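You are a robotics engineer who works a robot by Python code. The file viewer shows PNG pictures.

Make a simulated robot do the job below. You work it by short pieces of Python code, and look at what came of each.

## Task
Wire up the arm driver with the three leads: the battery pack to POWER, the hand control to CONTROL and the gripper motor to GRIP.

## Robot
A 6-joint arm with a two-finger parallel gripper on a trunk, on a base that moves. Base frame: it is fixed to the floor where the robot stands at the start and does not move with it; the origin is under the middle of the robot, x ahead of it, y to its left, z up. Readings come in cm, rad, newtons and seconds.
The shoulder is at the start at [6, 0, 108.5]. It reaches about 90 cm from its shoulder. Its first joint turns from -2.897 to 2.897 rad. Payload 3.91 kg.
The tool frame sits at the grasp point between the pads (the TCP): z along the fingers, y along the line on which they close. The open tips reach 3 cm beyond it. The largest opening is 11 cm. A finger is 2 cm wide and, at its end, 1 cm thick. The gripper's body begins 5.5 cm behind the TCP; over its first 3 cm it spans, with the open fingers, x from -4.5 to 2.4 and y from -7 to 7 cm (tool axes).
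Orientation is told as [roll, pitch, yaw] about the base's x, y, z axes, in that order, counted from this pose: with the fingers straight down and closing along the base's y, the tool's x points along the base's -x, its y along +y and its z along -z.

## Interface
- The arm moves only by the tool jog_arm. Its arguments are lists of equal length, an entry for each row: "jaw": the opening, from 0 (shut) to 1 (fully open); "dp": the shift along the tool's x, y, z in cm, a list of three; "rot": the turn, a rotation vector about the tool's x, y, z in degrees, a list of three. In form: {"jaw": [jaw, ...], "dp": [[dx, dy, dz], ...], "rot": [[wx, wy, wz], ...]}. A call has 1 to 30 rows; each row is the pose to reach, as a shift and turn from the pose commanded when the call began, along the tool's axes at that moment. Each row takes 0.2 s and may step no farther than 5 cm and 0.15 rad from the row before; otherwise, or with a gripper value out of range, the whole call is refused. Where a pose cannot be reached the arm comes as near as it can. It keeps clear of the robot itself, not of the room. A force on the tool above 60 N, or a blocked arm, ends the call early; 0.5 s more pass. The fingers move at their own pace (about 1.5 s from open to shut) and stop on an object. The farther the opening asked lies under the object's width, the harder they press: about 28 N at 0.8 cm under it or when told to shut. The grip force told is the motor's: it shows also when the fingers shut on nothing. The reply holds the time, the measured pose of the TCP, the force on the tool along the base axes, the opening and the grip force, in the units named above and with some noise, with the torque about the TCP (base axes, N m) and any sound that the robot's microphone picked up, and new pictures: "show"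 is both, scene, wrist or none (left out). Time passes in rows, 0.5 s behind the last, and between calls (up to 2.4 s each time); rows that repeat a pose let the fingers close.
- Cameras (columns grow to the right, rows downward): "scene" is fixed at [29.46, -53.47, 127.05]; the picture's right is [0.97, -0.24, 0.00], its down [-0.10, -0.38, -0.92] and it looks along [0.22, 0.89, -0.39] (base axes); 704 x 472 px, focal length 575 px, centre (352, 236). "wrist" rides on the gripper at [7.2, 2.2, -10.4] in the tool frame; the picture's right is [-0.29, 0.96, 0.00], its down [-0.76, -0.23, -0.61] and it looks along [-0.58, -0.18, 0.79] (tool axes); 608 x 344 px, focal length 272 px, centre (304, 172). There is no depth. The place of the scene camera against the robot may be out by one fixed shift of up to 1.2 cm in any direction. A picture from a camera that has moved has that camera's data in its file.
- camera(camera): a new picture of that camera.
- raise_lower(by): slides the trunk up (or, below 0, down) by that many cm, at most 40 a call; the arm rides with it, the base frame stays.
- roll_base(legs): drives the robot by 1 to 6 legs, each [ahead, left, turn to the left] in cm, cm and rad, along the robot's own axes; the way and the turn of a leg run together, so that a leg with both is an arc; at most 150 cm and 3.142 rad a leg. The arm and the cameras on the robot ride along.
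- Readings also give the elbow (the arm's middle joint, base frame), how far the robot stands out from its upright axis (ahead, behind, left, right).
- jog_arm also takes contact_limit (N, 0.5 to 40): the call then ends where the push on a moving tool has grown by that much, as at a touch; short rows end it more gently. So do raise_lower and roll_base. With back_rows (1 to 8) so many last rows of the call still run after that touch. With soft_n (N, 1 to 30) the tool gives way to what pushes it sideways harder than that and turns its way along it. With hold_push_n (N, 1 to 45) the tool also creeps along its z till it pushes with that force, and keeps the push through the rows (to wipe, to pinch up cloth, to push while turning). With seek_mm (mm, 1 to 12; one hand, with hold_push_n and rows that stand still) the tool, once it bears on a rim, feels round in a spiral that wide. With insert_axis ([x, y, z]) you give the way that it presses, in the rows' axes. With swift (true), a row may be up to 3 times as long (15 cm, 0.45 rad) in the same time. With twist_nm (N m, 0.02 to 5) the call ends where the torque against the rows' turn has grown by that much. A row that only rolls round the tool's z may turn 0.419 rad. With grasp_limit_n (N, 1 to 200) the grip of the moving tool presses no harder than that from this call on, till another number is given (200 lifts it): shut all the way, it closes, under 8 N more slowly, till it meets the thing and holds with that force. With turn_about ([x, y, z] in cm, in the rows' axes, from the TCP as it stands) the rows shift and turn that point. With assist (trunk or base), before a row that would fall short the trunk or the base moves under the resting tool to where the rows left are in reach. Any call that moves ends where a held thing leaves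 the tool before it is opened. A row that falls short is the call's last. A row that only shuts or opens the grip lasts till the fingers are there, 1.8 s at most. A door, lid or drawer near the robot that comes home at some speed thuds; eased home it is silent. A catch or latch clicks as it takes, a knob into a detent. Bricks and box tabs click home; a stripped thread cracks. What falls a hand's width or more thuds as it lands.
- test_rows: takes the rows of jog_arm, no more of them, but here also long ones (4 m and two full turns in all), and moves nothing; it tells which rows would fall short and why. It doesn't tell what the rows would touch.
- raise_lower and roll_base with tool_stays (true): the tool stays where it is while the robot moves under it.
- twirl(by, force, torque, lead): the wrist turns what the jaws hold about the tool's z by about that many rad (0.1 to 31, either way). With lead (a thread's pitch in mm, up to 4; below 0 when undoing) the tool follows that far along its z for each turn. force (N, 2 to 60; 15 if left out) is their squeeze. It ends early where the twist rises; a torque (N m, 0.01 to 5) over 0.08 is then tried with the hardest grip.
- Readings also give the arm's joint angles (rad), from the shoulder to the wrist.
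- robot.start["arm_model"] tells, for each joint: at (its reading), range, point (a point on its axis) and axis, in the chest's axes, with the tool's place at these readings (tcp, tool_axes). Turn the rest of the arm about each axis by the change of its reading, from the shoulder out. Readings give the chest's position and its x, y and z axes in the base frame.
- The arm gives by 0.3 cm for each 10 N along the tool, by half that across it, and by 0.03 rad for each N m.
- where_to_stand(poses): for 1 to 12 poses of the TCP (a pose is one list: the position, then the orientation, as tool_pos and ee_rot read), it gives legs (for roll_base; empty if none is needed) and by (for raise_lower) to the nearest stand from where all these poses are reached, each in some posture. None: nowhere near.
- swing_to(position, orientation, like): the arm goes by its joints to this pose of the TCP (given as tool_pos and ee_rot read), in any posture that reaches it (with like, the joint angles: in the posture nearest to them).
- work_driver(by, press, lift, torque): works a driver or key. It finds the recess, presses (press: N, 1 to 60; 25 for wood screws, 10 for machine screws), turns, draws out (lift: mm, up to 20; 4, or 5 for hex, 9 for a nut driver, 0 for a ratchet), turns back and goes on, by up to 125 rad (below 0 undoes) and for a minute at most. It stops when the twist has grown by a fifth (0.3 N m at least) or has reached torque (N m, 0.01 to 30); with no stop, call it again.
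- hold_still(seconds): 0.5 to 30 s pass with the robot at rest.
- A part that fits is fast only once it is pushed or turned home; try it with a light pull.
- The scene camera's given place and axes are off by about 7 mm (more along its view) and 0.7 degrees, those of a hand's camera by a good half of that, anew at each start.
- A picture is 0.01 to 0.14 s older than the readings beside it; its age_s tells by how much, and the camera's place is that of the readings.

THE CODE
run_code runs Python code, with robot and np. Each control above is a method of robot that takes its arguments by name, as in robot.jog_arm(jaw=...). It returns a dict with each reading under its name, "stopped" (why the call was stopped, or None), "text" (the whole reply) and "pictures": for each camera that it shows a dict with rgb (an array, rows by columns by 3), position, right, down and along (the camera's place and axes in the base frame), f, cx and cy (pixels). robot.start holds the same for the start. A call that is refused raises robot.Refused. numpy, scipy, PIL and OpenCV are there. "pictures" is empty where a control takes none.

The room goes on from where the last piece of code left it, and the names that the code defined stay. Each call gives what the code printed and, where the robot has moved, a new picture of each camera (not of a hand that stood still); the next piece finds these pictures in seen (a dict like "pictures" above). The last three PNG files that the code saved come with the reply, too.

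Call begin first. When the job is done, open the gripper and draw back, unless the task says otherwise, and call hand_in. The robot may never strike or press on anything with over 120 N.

Request:
begin()

```text
The code runs in /workdir/runs/start0.
time: 0.0
tool_pos: [39.13, 7.29, 111.52]
ee_rot: [0.0, -0.002, 0.001]
ft_force: [0.8, 0.1, -0.7]
torque: [-0.01, 0.0, -0.01]
opening: 10.99
finger_force: 0.1
joint angles: [-0.218, 0.157, 0.0, 1.717, 0.0, 1.267, 0.216]
elbow: [8.5, 0.5, 144.95]
trunk travel left (down, up): [-52.5, 6.5]
robot x, y, heading: [0.22, -0.26, -0.002]
stands out: [43.7, 29.6, 29.6, 29.6]
chest position: [0.09, 0.14, 108.47]
chest axes: [[1.0, 0.0, -0.0003], [0.0, 1.0, -0.0006], [0.0003, 0.0006, 1.0]]
at 0 s; pictures: scene, wrist
```

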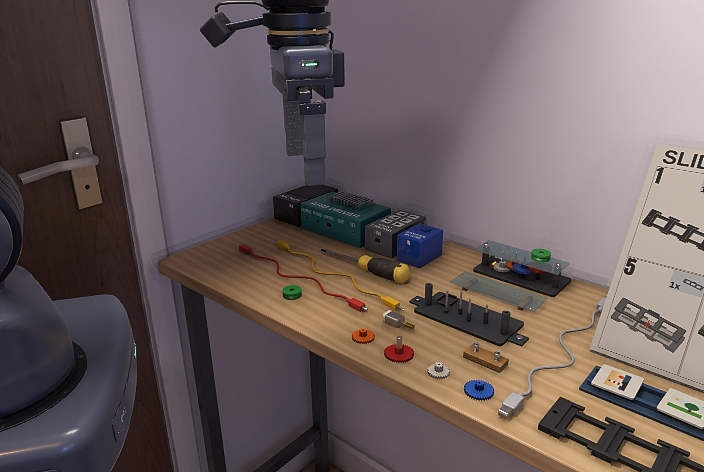

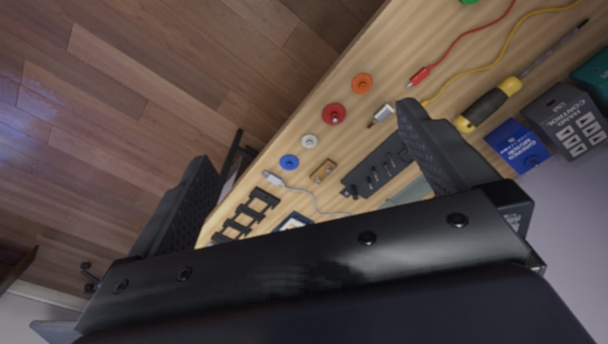

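```python
from PIL import Image
import json
print(robot.start.keys())
for k,v in robot.start.items():
    if k!='pictures': print(k,v)
for k,p in robot.start['pictures'].items():
    print(k,{a:b for a,b in p.items() if a!='rgb'})
p=robot.start['pictures']['scene']
im=Image.fromarray(p['rgb'])
im.crop((220,160,480,340)).resize((1300,900),Image.LANCZOS).save('a.png')
im.crop((400,200,704,472)).resize((1216,1088),Image.LANCZOS).save('b.png')
```

```text
dict_keys(['stopped', 'text', 'time', 'tool_pos', 'ee_rot', 'ft_force', 'torque', 'opening', 'finger_force', 'joint angles', 'elbow', 'trunk travel left (down, up)', 'robot x, y, heading', 'stands out', 'chest position', 'chest axes', 'pictures', 'arm_model'])
stopped None
text time: 0.0
tool_pos: [39.13, 7.29, 111.52]
ee_rot: [0.0, -0.002, 0.001]
ft_force: [0.8, 0.1, -0.7]
torque: [-0.01, 0.0, -0.01]
opening: 10.99
finger_force: 0.1
joint angles: [-0.218, 0.157, 0.0, 1.717, 0.0, 1.267, 0.216]
elbow: [8.5, 0.5, 144.95]
trunk travel left (down, up): [-52.5, 6.5]
robot x, y, heading: [0.22, -0.26, -0.002]
stands out: [43.7, 29.6, 29.6, 29.6]
chest position: [0.09, 0.14, 108.47]
chest axes: [[1.0, 0.0, -0.0003], [0.0, 1.0, -0.0006], [0.0003, 0.0006, 1.0]]
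time 0.0
tool_pos [39.13, 7.29, 111.52]
ee_rot [0.0, -0.002, 0.001]
ft_force [0.8, 0.1, -0.7]
torque [-0.01, 0.0, -0.01]
opening 10.99
finger_force 0.1
joint angles [-0.218, 0.157, 0.0, 1.717, 0.0, 1.267, 0.216]
elbow [8.5, 0.5, 144.95]
trunk travel left (down, up) [-52.5, 6.5]
robot x, y, heading [0.22, -0.26, -0.002]
stands out [43.7, 29.6, 29.6, 29.6]
chest position [0.09, 0.14, 108.47]
chest axes [[1.0, 0.0, -0.0003], [0.0, 1.0, -0.0006], [0.0003, 0.0006, 1.0]]
arm_model {'at': [-0.21729, 0.15691, 0.0, 1.71758, -0.00035, 1.26711, 0.21712], 'range': [[-2.86234, 2.86234], [-1.46608, 2.05949], [0.0, 0.0], [0.03491, 2.6529], [-2.86234, 2.86234], [-2.00713, 2.00713], [-3.00197, 3.00197]], 'point': [[5.97, -0.05, -16.55], [5.97, -0.06, 0.02], [7.63, 0.3, 10.8], [8.62, 0.5, 36.44], [17.76, 2.53, 30.37], [39.05, 7.23, 23.54], [39.06, 7.23, 16.54]], 'axis': [[0.0003, 0.0006, -1.0], [-0.2156, 0.9765, 0.0005], [0.0, 0.0, 0.0], [-0.2156, 0.9765, 0.0005], [0.9318, 0.2059, -0.2987], [-0.2157, 0.9765, 0.0002], [0.0002, 0.0003, -1.0]], 'slides': [False, False, False, False, False, False, False], 'tcp': [39.06, 7.24, 3.04], 'tool_axes': [[-1.0, -0.0003, -0.0002], [-0.0003, 1.0, 0.0003], [0.0002, 0.0003, -1.0]]}
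scene {'position': array([ 29.46, -53.47, 127.05]), 'right': array([ 0.9698, -0.244 ,  0.    ]), 'down': array([-0.095 , -0.3775, -0.9211]), 'along': array([ 0.2247,  0.8933, -0.3893]), 'f': 574.9, 'cx': 352.0, 'cy': 236.0, 'age_s': 0.109}
wrist {'position': array([ 31.76,   9.48, 121.81]), 'right': array([ 0.2893,  0.9573, -0.0011]), 'down': array([ 0.7605, -0.2291,  0.6077]), 'along': array([ 0.5815, -0.1767, -0.7942]), 'f': 271.8, 'cx': 304.0, 'cy': 172.0, 'age_s': 0.054}
at 0 s; pictures: a.png, b.png
```

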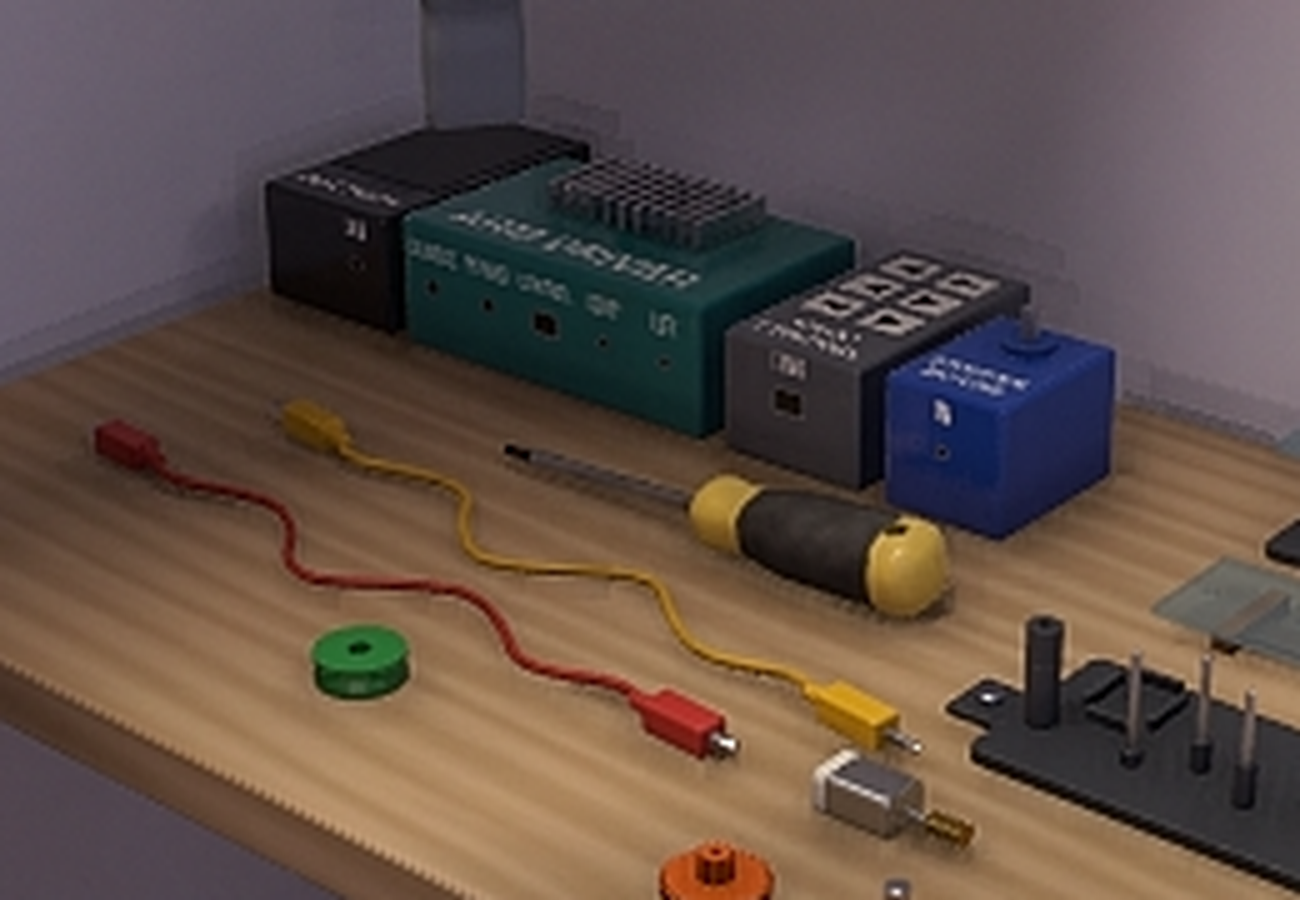

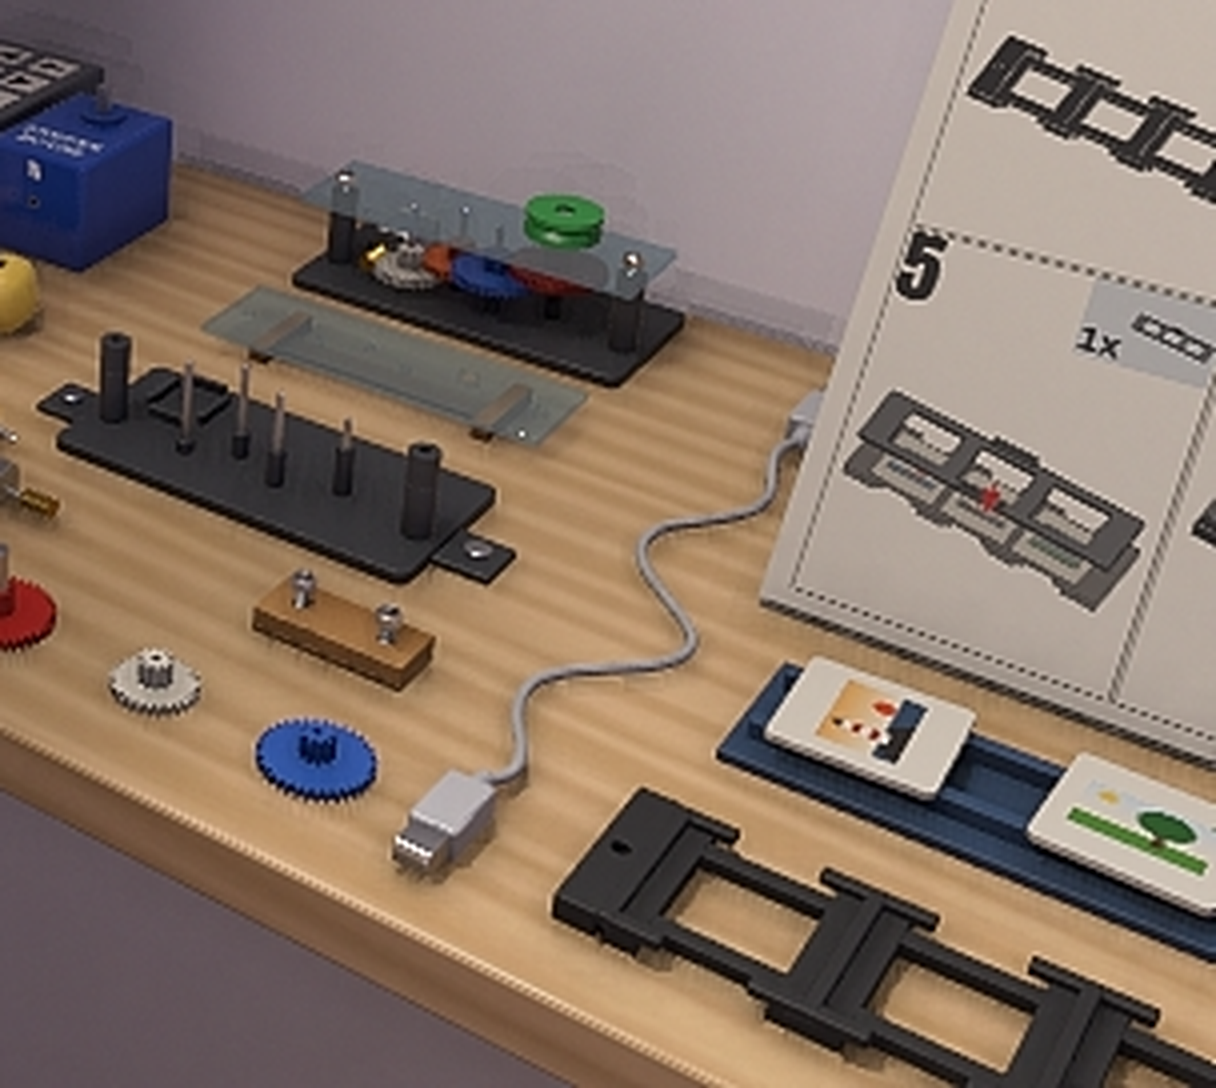

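```python
import cv2
from scipy.spatial.transform import Rotation as Rot
np.set_printoptions(precision=3,suppress=True,linewidth=160)
def ray(p,u,v):
    d=p['along']+p['right']*(u-p['cx'])/p['f']+p['down']*(v-p['cy'])/p['f']
    return np.array(p['position'],float),d/np.linalg.norm(d)
def tri(*obs):
    A=np.zeros((3,3));b=np.zeros(3);rs=[]
    for p,u,v in obs:
        o,d=ray(p,u,v);M=np.eye(3)-np.outer(d,d);A+=M;b+=M@o;rs.append((o,M))
    x=np.linalg.solve(A,b)
    return x,[round(float(np.linalg.norm(M@(x-o))),2) for o,M in rs]
def onz(p,u,v,z):
    o,d=ray(p,u,v);return o+d*(z-o[2])/d[2]
def proj(p,X):
    d=np.array(X,float)-p['position']
    return np.array([p['cx']+p['f']*(d@p['right'])/(d@p['along']),p['cy']+p['f']*(d@p['down'])/(d@p['along'])])
S0=robot.start['pictures']['scene'];W0=robot.start['pictures']['wrist']
for n,a,b in [('orange',(363,335),(362,83)),('blue',(479,389),(289,162)),('white',(439,370),(310,141)),('redplug',(356,305),(420,76)),('greyplug',(512,404),(273,179)),('sd',(402,274),(463,125))]:
    print(n,tri((S0,*a),(W0,*b)))
```

```text
orange (array([47.687, 13.56 , 82.366]), [0.26, 0.26])
blue (array([58.347, -1.33 , 82.084]), [0.36, 0.36])
white (array([55.12 ,  3.51 , 82.119]), [0.28, 0.28])
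redplug (array([48.856, 21.638, 82.632]), [0.14, 0.14])
greyplug (array([60.72 , -5.291, 82.54 ]), [0.24, 0.24])
sd (array([58.128, 27.344, 83.953]), [0.26, 0.26])
at 0 s; pictures: none, as the robot has not moved
```

```python
def ortho(p,z,x0,x1,y0,y1,s=10,grid=5):
    # picture up = +x, left=+y
    xs=np.arange(x1,x0,-1/s);ys=np.arange(y1,y0,-1/s)
    X,Y=np.meshgrid(xs,ys,indexing='ij')
    d=np.stack([X,Y,np.full_like(X,z)],-1)-p['position']
    a=d@p['along'];a=np.where(a<0.1,0.1,a)
    u=p['cx']+p['f']*(d@p['right'])/a;v=p['cy']+p['f']*(d@p['down'])/a
    im=cv2.remap(p['rgb'],(u-0.5).astype('f4'),(v-0.5).astype('f4'),cv2.INTER_CUBIC).copy()
    if grid:
        for x in np.arange(np.ceil(x0/grid)*grid,x1,grid):
            r=int((x1-x)*s);cv2.line(im,(0,r),(12,r),(255,255,0),1);cv2.putText(im,'%g'%x,(14,r+4),0,0.4,(255,255,0),1)
            for y in np.arange(np.ceil(y0/grid)*grid,y1,grid):
                c=int((y1-y)*s);cv2.circle(im,(c,r),1,(0,255,255),-1)
        for y in np.arange(np.ceil(y0/grid)*grid,y1,grid):
            c=int((y1-y)*s);cv2.line(im,(c,0),(c,12),(255,255,0),1);cv2.putText(im,'%g'%y,(c-8,24),0,0.4,(255,255,0),1)
    return im
Image.fromarray(ortho(S0,81.5,20,105,-35,75,11)).save('a.png')
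Image.fromarray(ortho(W0,81.5,20,105,-35,75,11)).save('b.png')
```

```text
at 0 s; pictures: a.png, b.png
```

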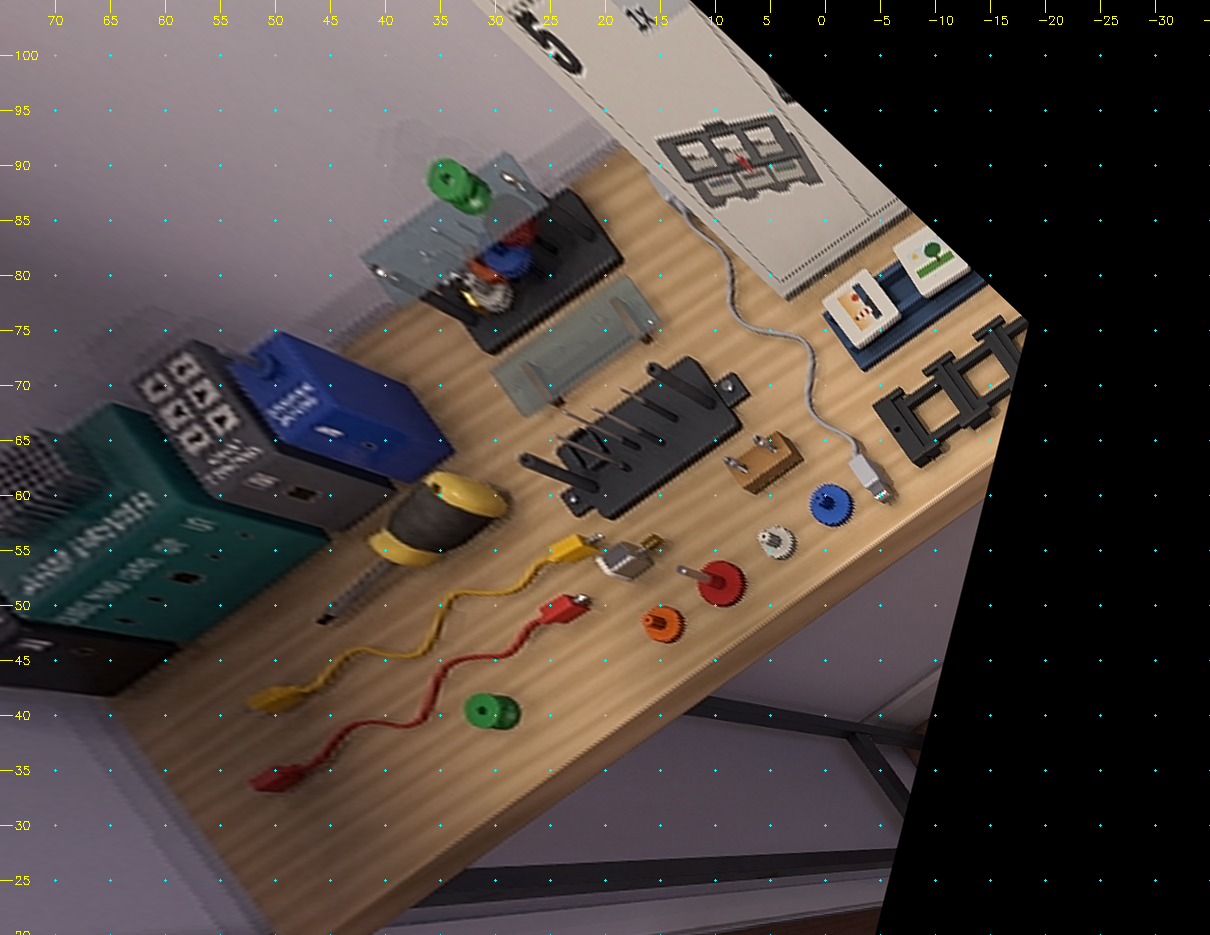

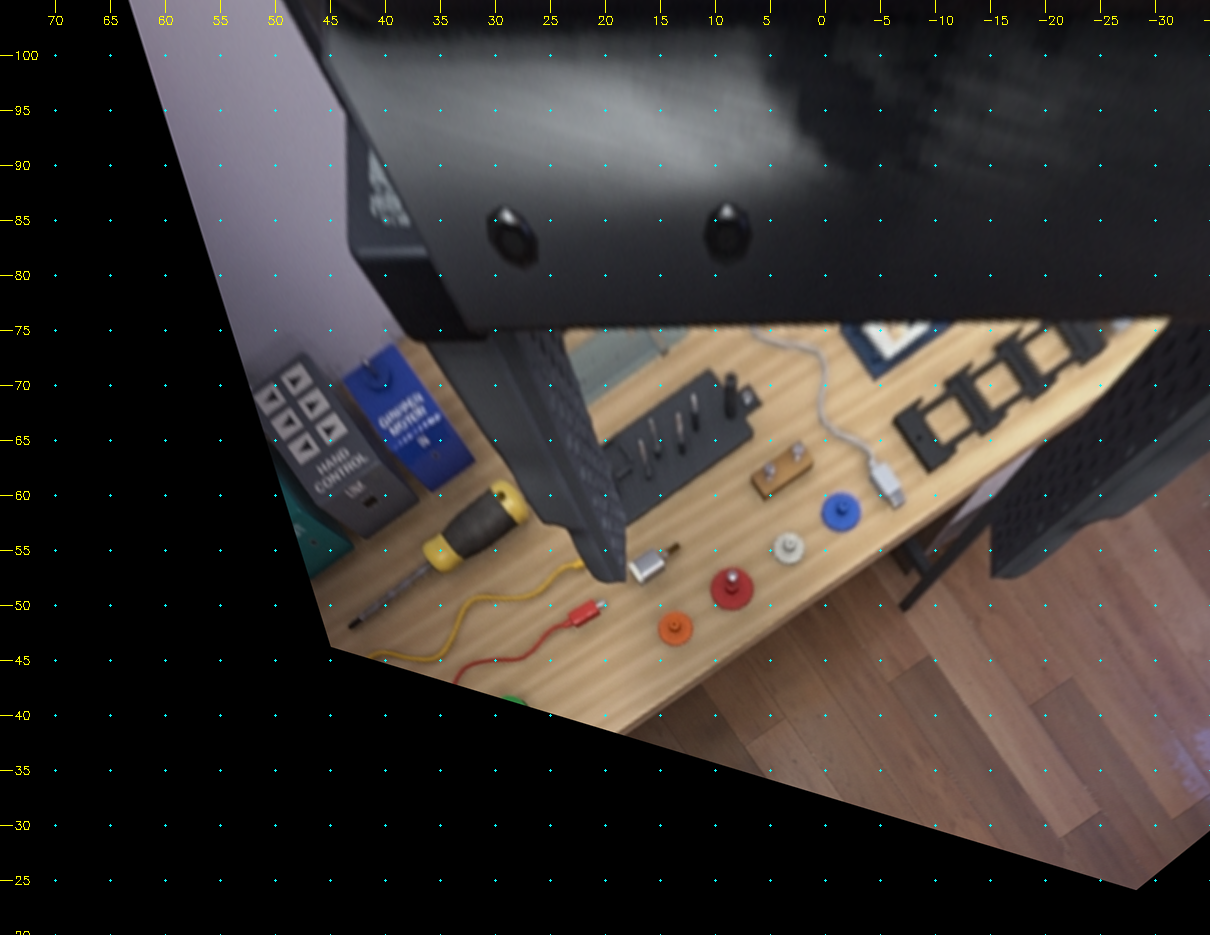

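```python
R0=np.diag([-1.,1,-1])
A=0.645
def setA(a):
    global A,Q
    A=a;Q=Rot.from_euler('z',a).as_matrix()   # desk->base : (d,l,z)
setA(0.645)
def toB(x): return Q@np.array(x,float)
def toD(x): return Q.T@np.array(x,float)
def Rof(r): return Rot.from_euler('xyz',r).as_matrix()@R0
def rpy(R): return Rot.from_matrix(R@R0).as_euler('xyz')
def RD(yaw=0,pitch=0,roll=0): # degrees in desk frame
    return Q@Rot.from_euler('xyz',[roll,pitch,yaw],degrees=True).as_matrix()@R0
last=dict(robot.start); JAW=1.0
def cur(): return np.array(last['tool_pos'],float),Rof(last['ee_rot'])
def upd(r):
    global last
    last=r; return r
def st(r=None,tag=''):
    r=r or last
    e=Rot.from_matrix(Q.T@Rof(r['ee_rot'])@R0).as_euler('xyz',degrees=True)
    print(tag,'D',toD(r['tool_pos']),'rpy',e.round(1),'F',toD(r['ft_force']).round(1),'T',toD(r['torque']).round(2),'op',r['opening'],'ff',r['finger_force'],'stop',r['stopped'])
    extra=[l for l in r['text'].split('\n') if not any(l.startswith(k) for k in ['time','tool_pos','ee_rot','ft_force','torque','opening','finger_force','joint angles','elbow','trunk travel','robot x','stands out','chest'])]
    if extra: print('   ',extra)
def rows_to(pD,R,step=3.0,astep=0.12,n=None):
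    p0,Rc=cur(); p1=toB(pD)
    if R is None: R=Rc
    dp=Rc.T@(p1-p0); rv=Rot.from_matrix(Rc.T@R).as_rotvec()
    n=n or int(max(1,np.ceil(np.linalg.norm(dp)/step),np.ceil(np.linalg.norm(rv)/astep)))
    return [(dp*(i+1)/n).tolist() for i in range(n)],[np.degrees(rv*(i+1)/n).tolist() for i in range(n)]
def go(pD,R=None,jaw=None,step=3.0,astep=0.12,show=None,quiet=False,hold=0,**kw):
    global JAW
    if jaw is not None: JAW=jaw
    while True:
        dp,rot=rows_to(pD,R,step,astep)
        more=len(dp)>30-hold
        dp=dp[:30-hold];rot=rot[:30-hold]
        if not more: dp+= [dp[-1]]*hold; rot+=[rot[-1]]*hold
        k=dict(kw)
        if show: k['show']=show
        r=upd(robot.jog_arm(jaw=[JAW]*len(dp),dp=dp,rot=rot,**k))
        if not more or r['stopped']: break
    if not quiet: st(r)
    return r
def test(pD,R):
    dp,rot=rows_to(pD,R,n=6)
    print(robot.test_rows(jaw=[JAW]*len(dp),dp=dp,rot=rot)['text'])
def cam(n='wrist'):
    r=robot.camera(camera=n); return r['pictures'][n]
def save(p,name,box=None,s=2,gain=1.0):
    a=p['rgb'] if isinstance(p,dict) else p
    if gain!=1: a=(255*(a/255.)**(1/gain)).astype('u1')
    im=Image.fromarray(a)
    if box: im=im.crop(box)
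    im.resize((int(im.width*s),int(im.height*s)),Image.LANCZOS).save(name)
print(toD(last['tool_pos']))
for x in [(42,65,0),(55,45,0),(48,20,0),(92,19,0),(60,-6,0),(87,15,0)]: print(toD(x))
test([52,2,108],RD(0))
```

```text
[ 35.652 -17.699 111.52 ]
[72.64  26.691  0.   ]
[71.004  2.894  0.   ]
[ 50.381 -12.876   0.   ]
[ 84.94  -40.127   0.   ]
[ 44.339 -40.867   0.   ]
[ 78.54  -40.318   0.   ]
every row is in reach
at 0 s; pictures: scene, wrist
```

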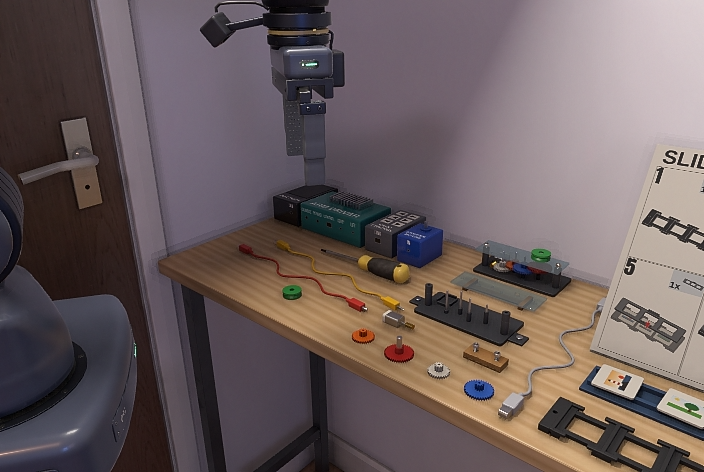

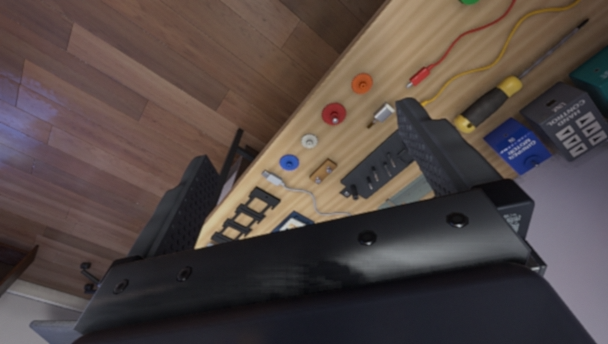

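```python
go([52,2,108],RD(0))
go([56,4,98],RD(0,-10))
W1=cam(); save(np.ascontiguousarray(W1['rgb'][::-1,::-1]),'a.png',s=2.5)
print(last['joint angles'],last['elbow'])
```

```text
D [ 51.991   1.956 107.64 ] rpy [-0.1  0.1 -0.2] F [-0.5 -0.2 -0.3] T [ 0.    0.   -0.02] op 10.99 ff 0.1 stop None
    ["joints allow a turn about the tool's z of: [2.793, -3.142]"]
 D [55.942  4.014 98.24 ] rpy [  0.3 -10.    0.3] F [-0.3 -0.4  1. ] T [-0.03 -0.    0.01] op 10.99 ff 0.0 stop None
    ["joints allow a turn about the tool's z of: [2.793, -3.142]"]
[-0.801, 0.689, 0.0, 1.424, -0.03, 0.853, 0.169] [20.44, 14.85, 138.5]
at 4 s; pictures: scene, wrist, a.png
```

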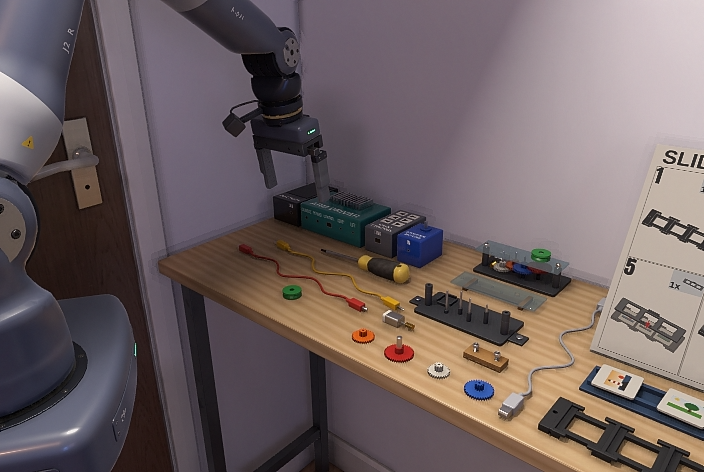

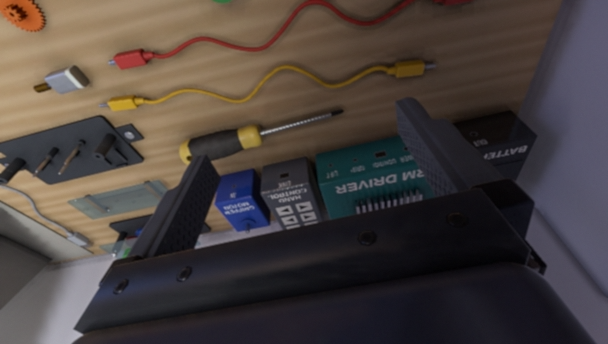

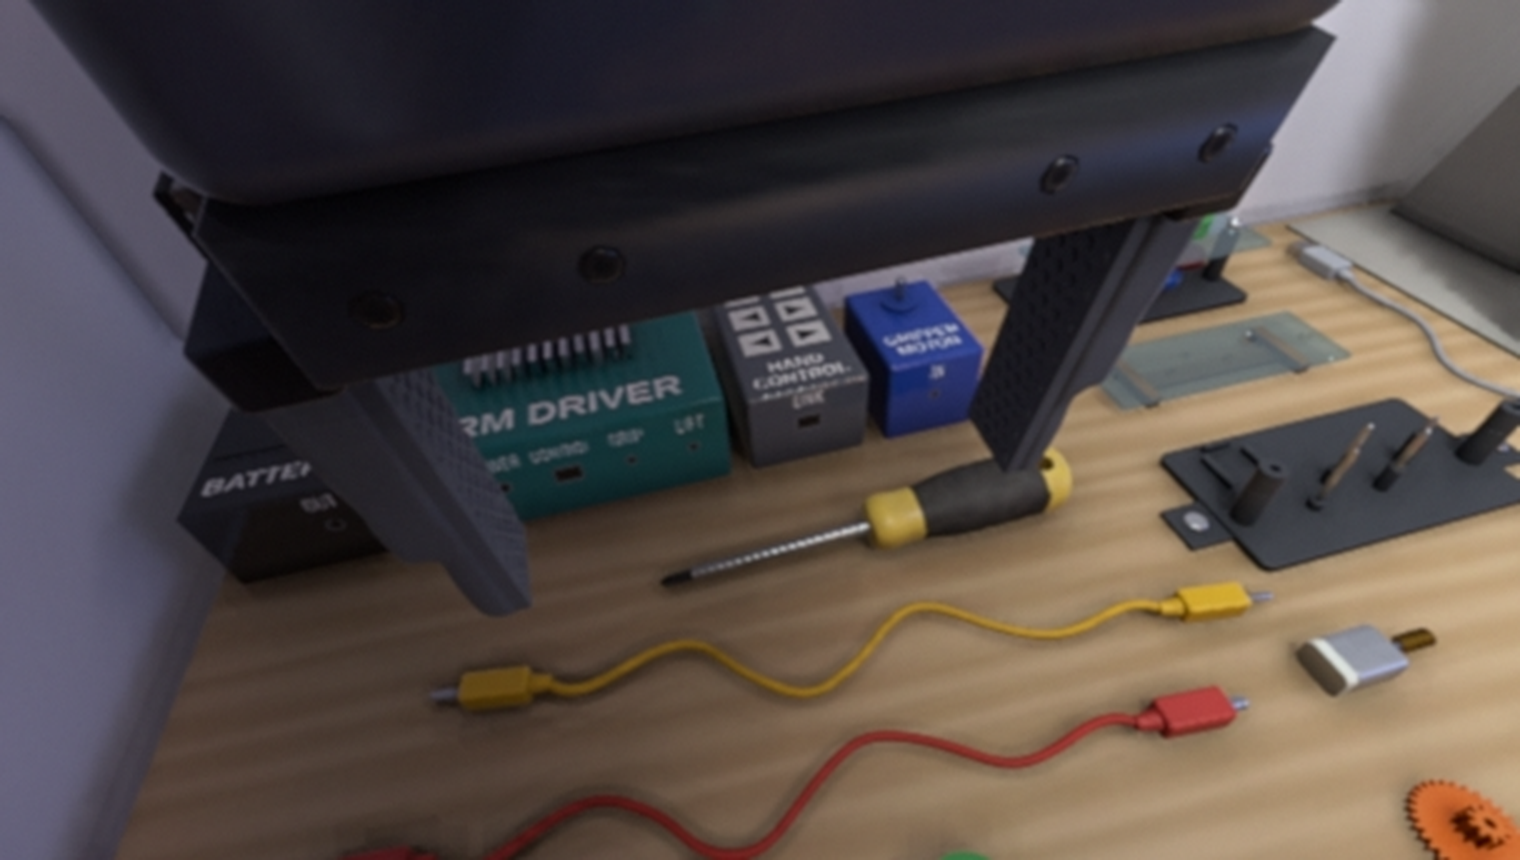

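```python
def plane(p,o,eu,ev,u0,u1,v0,v1,s=20,grid=5,gain=1.0):
    # desk-frame plane; picture col from u0 to u1, row from v0 to v1
    us=u0+np.sign(u1-u0)*(np.arange(int(abs(u1-u0)*s))+0.5)/s; vs=v0+np.sign(v1-v0)*(np.arange(int(abs(v1-v0)*s))+0.5)/s
    V,U=np.meshgrid(vs,us,indexing='ij')
    P=np.array(o,float)+U[...,None]*np.array(eu,float)+V[...,None]*np.array(ev,float)
    d=P@Q.T-p['position']
    a=d@p['along'];a=np.where(a<0.1,0.1,a)
    u=p['cx']+p['f']*(d@p['right'])/a;v=p['cy']+p['f']*(d@p['down'])/a
    im=cv2.remap(p['rgb'],(u-0.5).astype('f4'),(v-0.5).astype('f4'),cv2.INTER_CUBIC).copy()
    if gain!=1: im=(255*(im/255.)**(1/gain)).astype('u1')
    if grid:
        gu=np.arange(np.ceil(min(u0,u1)/grid)*grid,max(u0,u1),grid);gv=np.arange(np.ceil(min(v0,v1)/grid)*grid,max(v0,v1),grid)
        for v_ in gv:
            r=int(abs(v_-v0)*s);cv2.line(im,(0,r),(10,r),(255,255,0),1);cv2.putText(im,'%g'%round(v_,2),(12,r+4),0,0.4,(255,255,0),1)
            for u_ in gu: cv2.circle(im,(int(abs(u_-u0)*s),r),1,(0,255,255),-1)
        for u_ in gu:
            c=int(abs(u_-u0)*s);cv2.line(im,(c,0),(c,10),(255,255,0),1);cv2.putText(im,'%g'%round(u_,2),(c-8,22),0,0.4,(255,255,0),1)
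    return im
def top(p,z,d0,d1,l0,l1,s=20,grid=5,gain=1): return plane(p,(0,0,z),(0,1,0),(1,0,0),l1,l0,d1,d0,s,grid,gain)
def front(p,d,l0,l1,z0,z1,s=40,grid=1,gain=1): return plane(p,(d,0,0),(0,1,0),(0,0,1),l1,l0,z1,z0,s,grid,gain)
def sv(im,n): Image.fromarray(np.ascontiguousarray(im)).save(n)
sv(top(W1,81.5,40,90,-45,35,17,gain=1.3),'a.png')
sv(top(S0,81.5,40,90,-45,35,17,gain=1.3),'b.png')
```

```text
at 4 s; pictures: a.png, b.png
```

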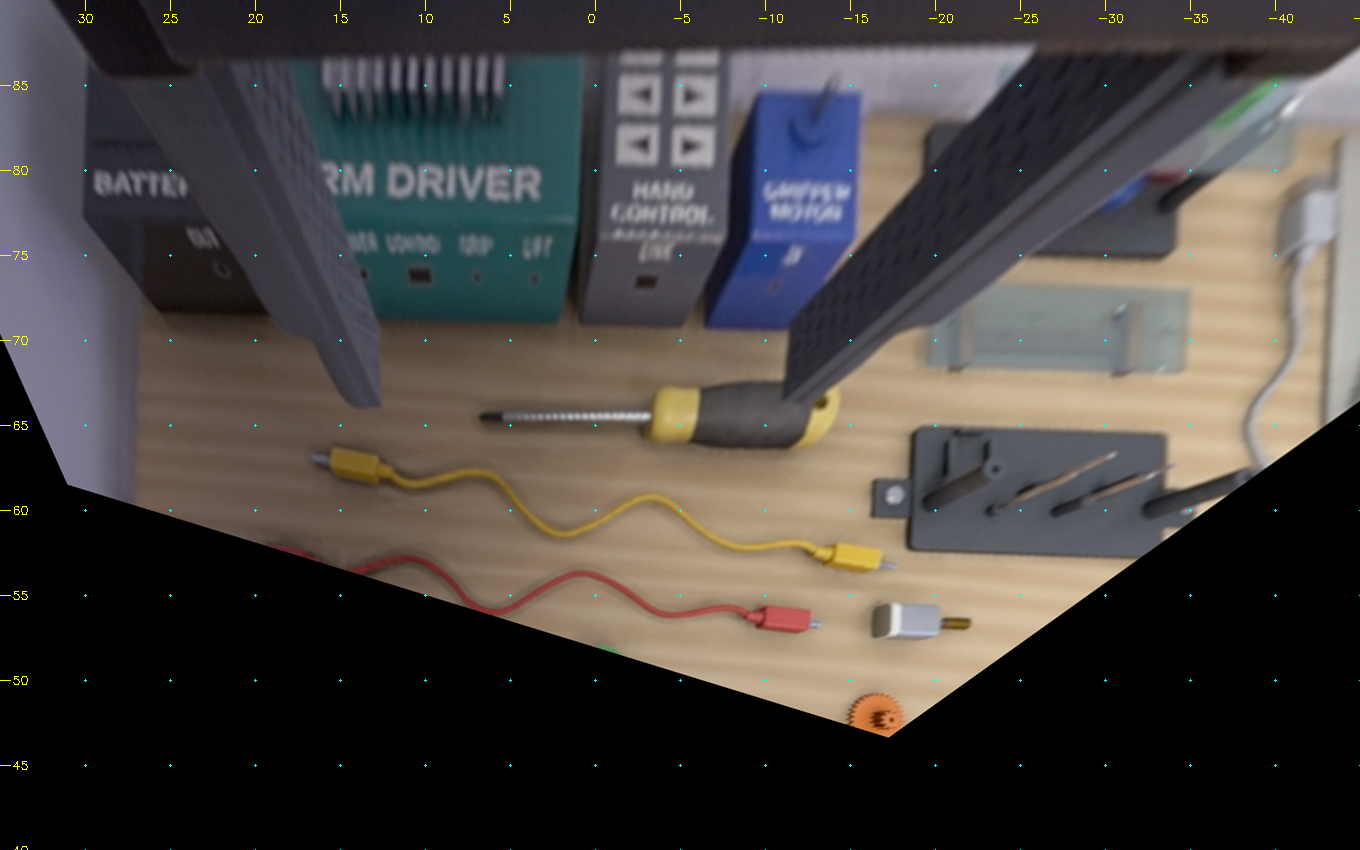

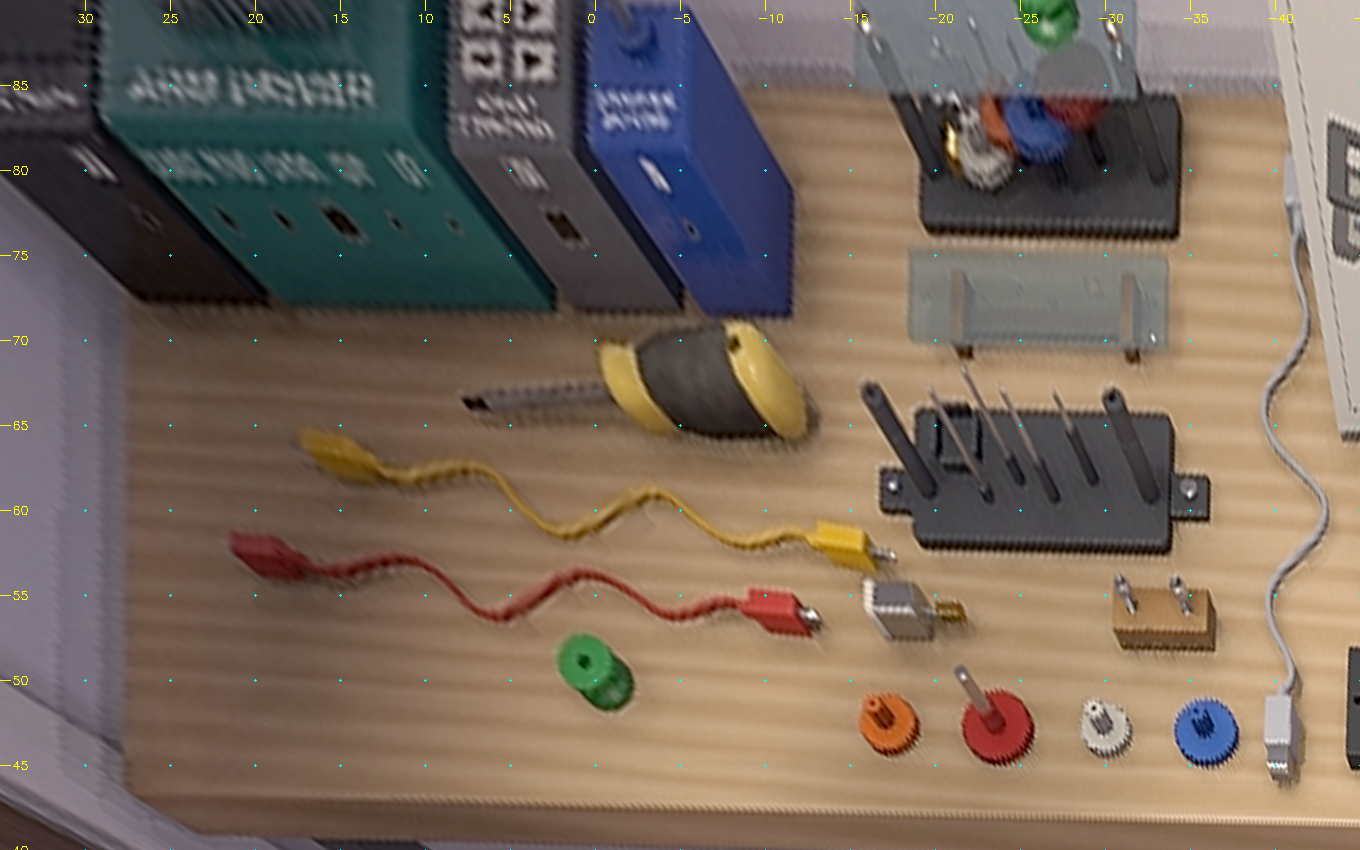

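```python
setA(0.62)
V={}
def snap(name=None,n=3):
    ps=[];rs=[]
    for i in range(n):
        r=robot.camera(camera='wrist'); ps.append(r['pictures']['wrist']); rs.append(r)
    p=dict(ps[-1])
    p['rgb']=np.mean([q['rgb'].astype(float) for q in ps],0).round().astype('u1')
    for k in ['position','right','down','along']: p[k]=np.mean([q[k] for q in ps],0)
    if 'tool_pos' in rs[0]:
        p['tp']=np.mean([r['tool_pos'] for r in rs],0); p['tR']=Rot.from_matrix([Rof(r['ee_rot']) for r in rs]).mean().as_matrix()
        p['all_tp']=np.array([r['tool_pos'] for r in rs])
    if name: V[name]=p
    return p
def flip(p,name,s=2.5,gain=1.2,box=None): save(np.ascontiguousarray(p['rgb'][::-1,::-1]),name,s=s,gain=gain,box=box)
go([64,12,91],RD(0,-30),hold=2)
r=robot.camera(camera='wrist');print(r['text'],r.keys())
p=snap('a',5);print(p.get('all_tp'))
flip(p,'a.png')
sv(front(p,71.3,-12,30,80,90,s=34,gain=1.4),'b.png')
```

```text
D [64.118 12.158 91.   ] rpy [ -0.1 -29.9  -0.1] F [-0.2  0.6  0.3] T [0.03 0.02 0.01] op 10.99 ff 0.1 stop None
    ['mean force: [0.08, 0.03, -0.15]', "joints allow a turn about the tool's z of: [2.269, -3.665]"]
taken dict_keys(['stopped', 'text', 'taken', 'pictures'])
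None
at 6 s; pictures: scene, wrist, a.png, b.png
```

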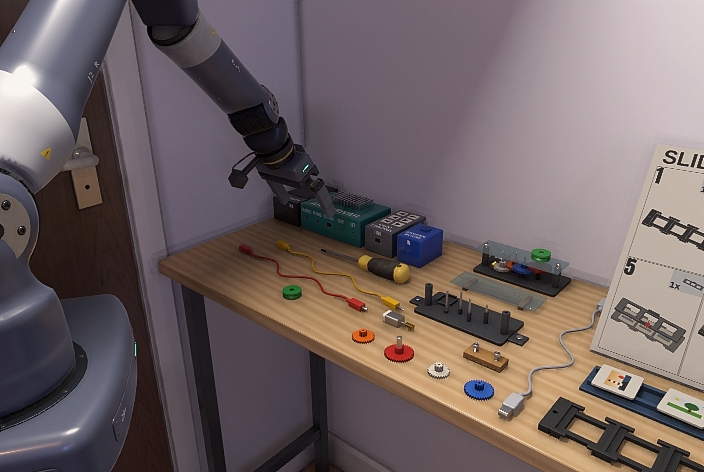

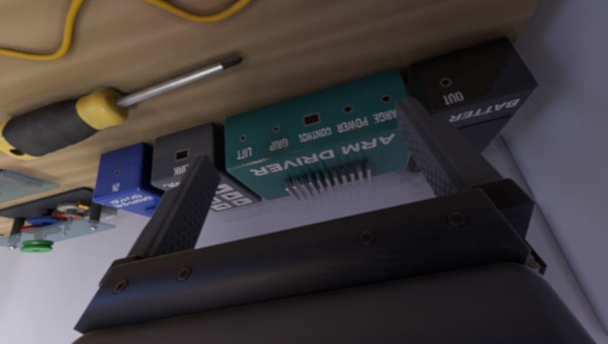

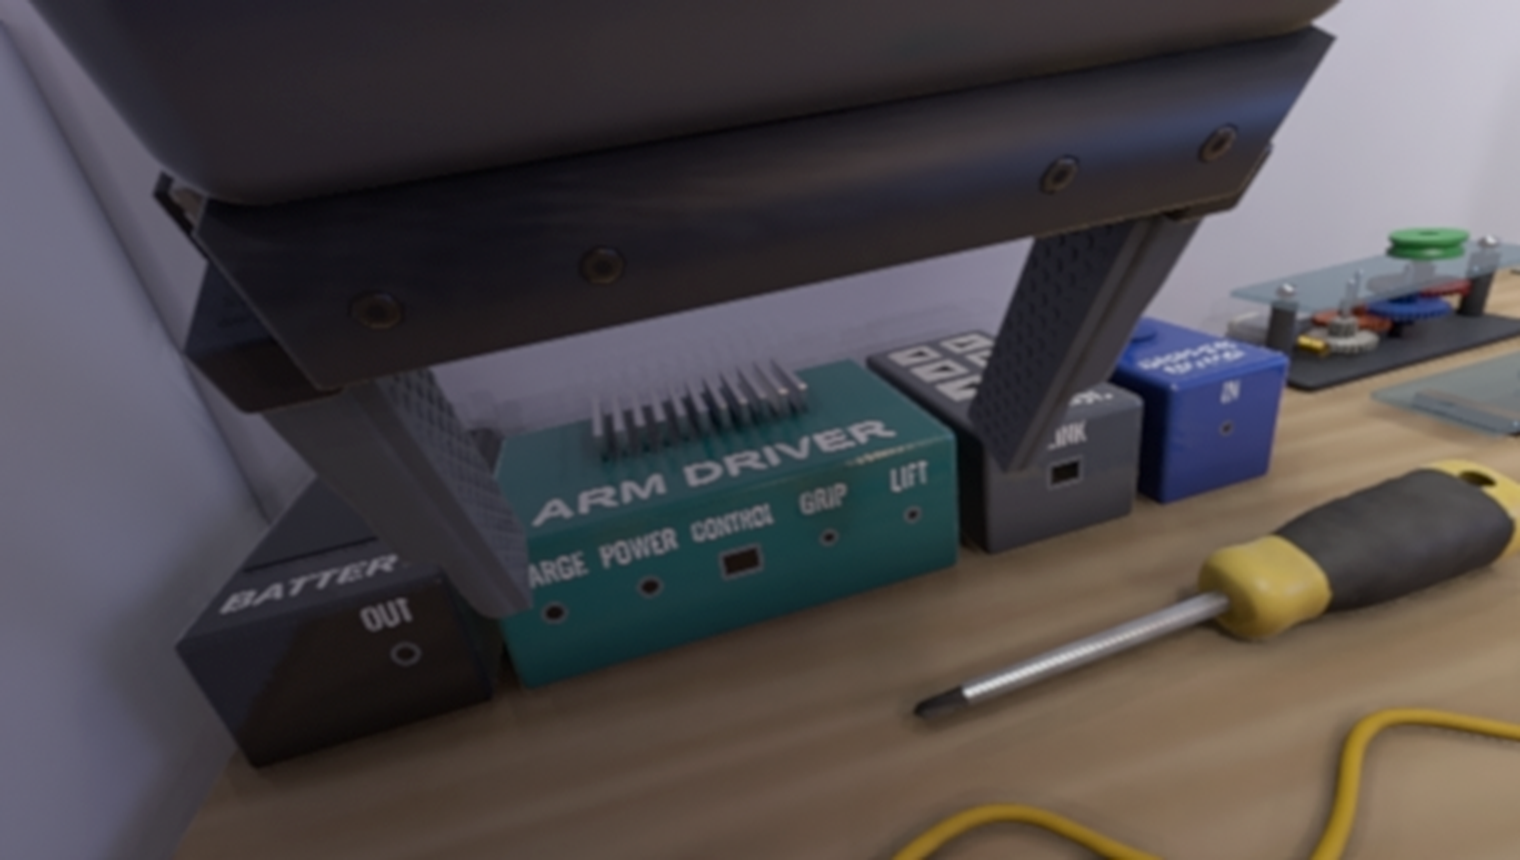

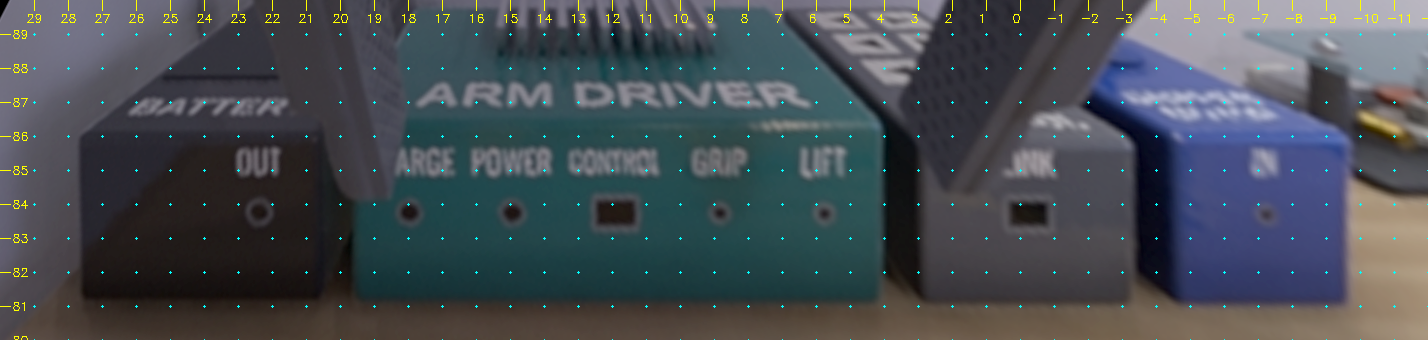

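```python
for i in range(4):
    p=cam();print(p['position'],p['along'],p['age_s'])
for i in range(5):
    r=upd(robot.hold_still(seconds=0.5));print(r['tool_pos'],r['ee_rot'],r['joint angles'],r['chest position'])
print(r['text'])
```

```text
[34.52 42.24 96.47] [ 0.836  0.376 -0.4  ] 0.039
[34.52 42.24 96.47] [ 0.836  0.376 -0.4  ] 0.039
[34.52 42.24 96.47] [ 0.836  0.376 -0.4  ] 0.039
[34.52 42.24 96.47] [ 0.836  0.376 -0.4  ] 0.039
[45.12, 47.14, 91.0] [-0.001, -0.521, 0.618] [-0.929, 0.927, 0.0, 1.337, -0.398, 0.405, 0.641] [0.15, 0.09, 108.41]
[45.13, 47.13, 91.01] [-0.003, -0.521, 0.618] [-0.929, 0.927, 0.0, 1.337, -0.398, 0.405, 0.641] [0.15, 0.09, 108.41]
[45.13, 47.13, 91.0] [-0.003, -0.521, 0.618] [-0.929, 0.927, 0.0, 1.337, -0.398, 0.405, 0.641] [0.15, 0.09, 108.41]
[45.13, 47.13, 91.0] [-0.003, -0.521, 0.618] [-0.929, 0.927, 0.0, 1.337, -0.398, 0.405, 0.641] [0.15, 0.09, 108.41]
[45.13, 47.13, 91.01] [-0.003, -0.521, 0.618] [-0.929, 0.927, 0.0, 1.337, -0.398, 0.405, 0.641] [0.15, 0.09, 108.41]
time: 8.7
tool_pos: [45.13, 47.13, 91.01]
ee_rot: [-0.003, -0.521, 0.618]
ft_force: [1.8, 0.6, 0.3]
mean force: [0.07, 0.39, 0.0]
torque: [-0.02, -0.03, 0.0]
opening: 10.99
finger_force: 0.1
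joint angles: [-0.929, 0.927, 0.0, 1.337, -0.398, 0.405, 0.641]
elbow: [22.26, 21.84, 132.54]
trunk travel left (down, up): [-52.5, 6.5]
robot x, y, heading: [0.22, -0.26, -0.002]
stands out: [50.8, 29.6, 53.7, 29.6]
chest position: [0.15, 0.09, 108.41]
chest axes: [[1.0, 0.0, -0.0006], [0.0, 1.0, -0.0015], [0.0006, 0.0015, 1.0]]
at 9 s; pictures: scene, wrist
```

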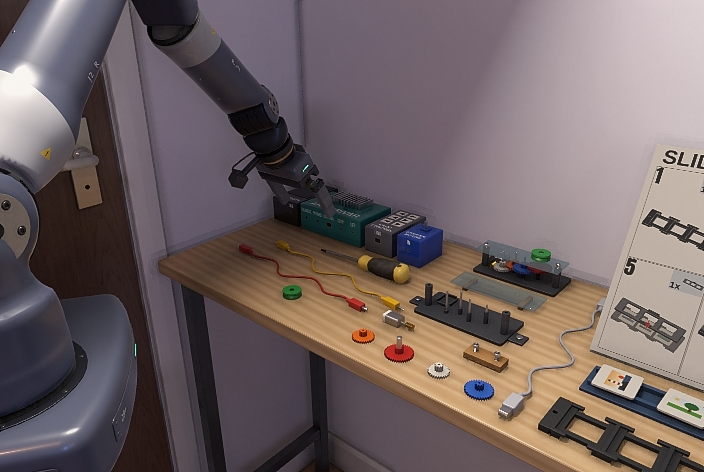

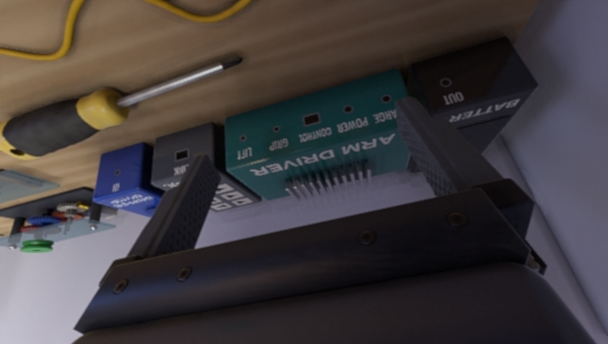

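```python
def snap(name=None,wait=0.5):
    r=upd(robot.hold_still(seconds=wait))
    p=dict(cam('wrist'))
    p['tp']=np.array(r['tool_pos'],float);p['tR']=Rof(r['ee_rot']);p['op']=r['opening']
    if name: V[name]=p
    return p
def st(r=None,tag=''):
    r=r or last
    e=Rot.from_matrix(Q.T@Rof(r['ee_rot'])@R0).as_euler('xyz',degrees=True)
    mf=r.get('mean force')
    print(tag,'D',toD(r['tool_pos']),'rpy',e.round(1),'F',toD(r['ft_force']).round(1),'mF',None if mf is None else toD(mf).round(1),'T',toD(r['torque']).round(2),'op',r['opening'],'ff',r['finger_force'],'stop',r['stopped'])
    extra=[l for l in r['text'].split('\n') if not any(l.startswith(k) for k in ['time','tool_pos','ee_rot','ft_force','torque','opening','finger_force','joint angles','elbow','trunk travel','robot x','stands out','chest','joints allow','mean force'])]
    if extra: print('   ',extra)
snap('a')
poses={'b':([68,12,93],RD(0,0)),'c':([68,4,93],RD(25,-10)),'d':([66,-2,93],RD(0,-20)),'e':([66,6,93],RD(-25,-10)),'f':([58,8,92],RD(0,-35)),'g':([62,10,99],RD(10,-15,0)),'h':([66,12,93],RD(15,-15,-10))}
for k,(pp,R) in poses.items():
    go(pp,R);snap(k)
ims=[V[k]['rgb'][::-1,::-1] for k in 'abcdefgh']
sv(np.vstack([np.hstack(ims[i:i+2]) for i in range(0,8,2)]),'a.png')
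p=V['a'];print(p['tR'].T@(p['position']-p['tp']),p['tR'].T@p['right'],p['tR'].T@p['down'],p['tR'].T@p['along'])
p=V['e'];print(p['tR'].T@(p['position']-p['tp']),p['tR'].T@p['right'],p['tR'].T@p['down'],p['tR'].T@p['along'])
```

```text
D [68.071 11.843 92.96 ] rpy [-0.1  0.1 -0.2] F [ 0.2 -0.1  0.2] mF None T [ 0.02 -0.    0.  ] op 10.99 ff 0.1 stop None
 D [67.945  4.094 93.02 ] rpy [ -0.2 -10.1  25.3] F [-0.2 -0.4 -0.1] mF None T [ 0.02  0.03 -0.05] op 10.99 ff 0.1 stop None
 D [65.884 -2.114 93.01 ] rpy [  0.5 -19.7  -0.4] F [ 0.1  0.3 -0.1] mF None T [-0.02  0.   -0.02] op 10.99 ff 0.1 stop None
 D [66.039  6.106 92.98 ] rpy [ -0.5 -10.1 -24.6] F [-1.1  1.   0. ] mF None T [-0.01  0.02 -0.02] op 10.99 ff 0.1 stop None
 D [58.011  8.113 92.11 ] rpy [  0.4 -35.4  -0.4] F [ 0.3 -0.7  0. ] mF None T [-0.   -0.02 -0.02] op 10.99 ff 0.0 stop None
 D [62.149  9.951 98.93 ] rpy [ -0.  -15.   10.3] F [-0.  -0.4  0.3] mF None T [-0.04 -0.03  0.02] op 10.99 ff 0.0 stop None
 D [65.765 11.953 92.93 ] rpy [ -9.9 -15.   14.9] F [ 1.3  0.1 -0.1] mF None T [-0.    0.01  0.03] op 10.99 ff 0.1 stop None
[  7.228   2.117 -10.473] [-0.291  0.957 -0.001] [-0.76  -0.232 -0.607] [-0.581 -0.176  0.795]
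[  7.218   2.132 -10.39 ] [-0.288  0.958 -0.003] [-0.76  -0.23  -0.608] [-0.583 -0.173  0.794]
at 22 s; pictures: scene, wrist, a.png
```

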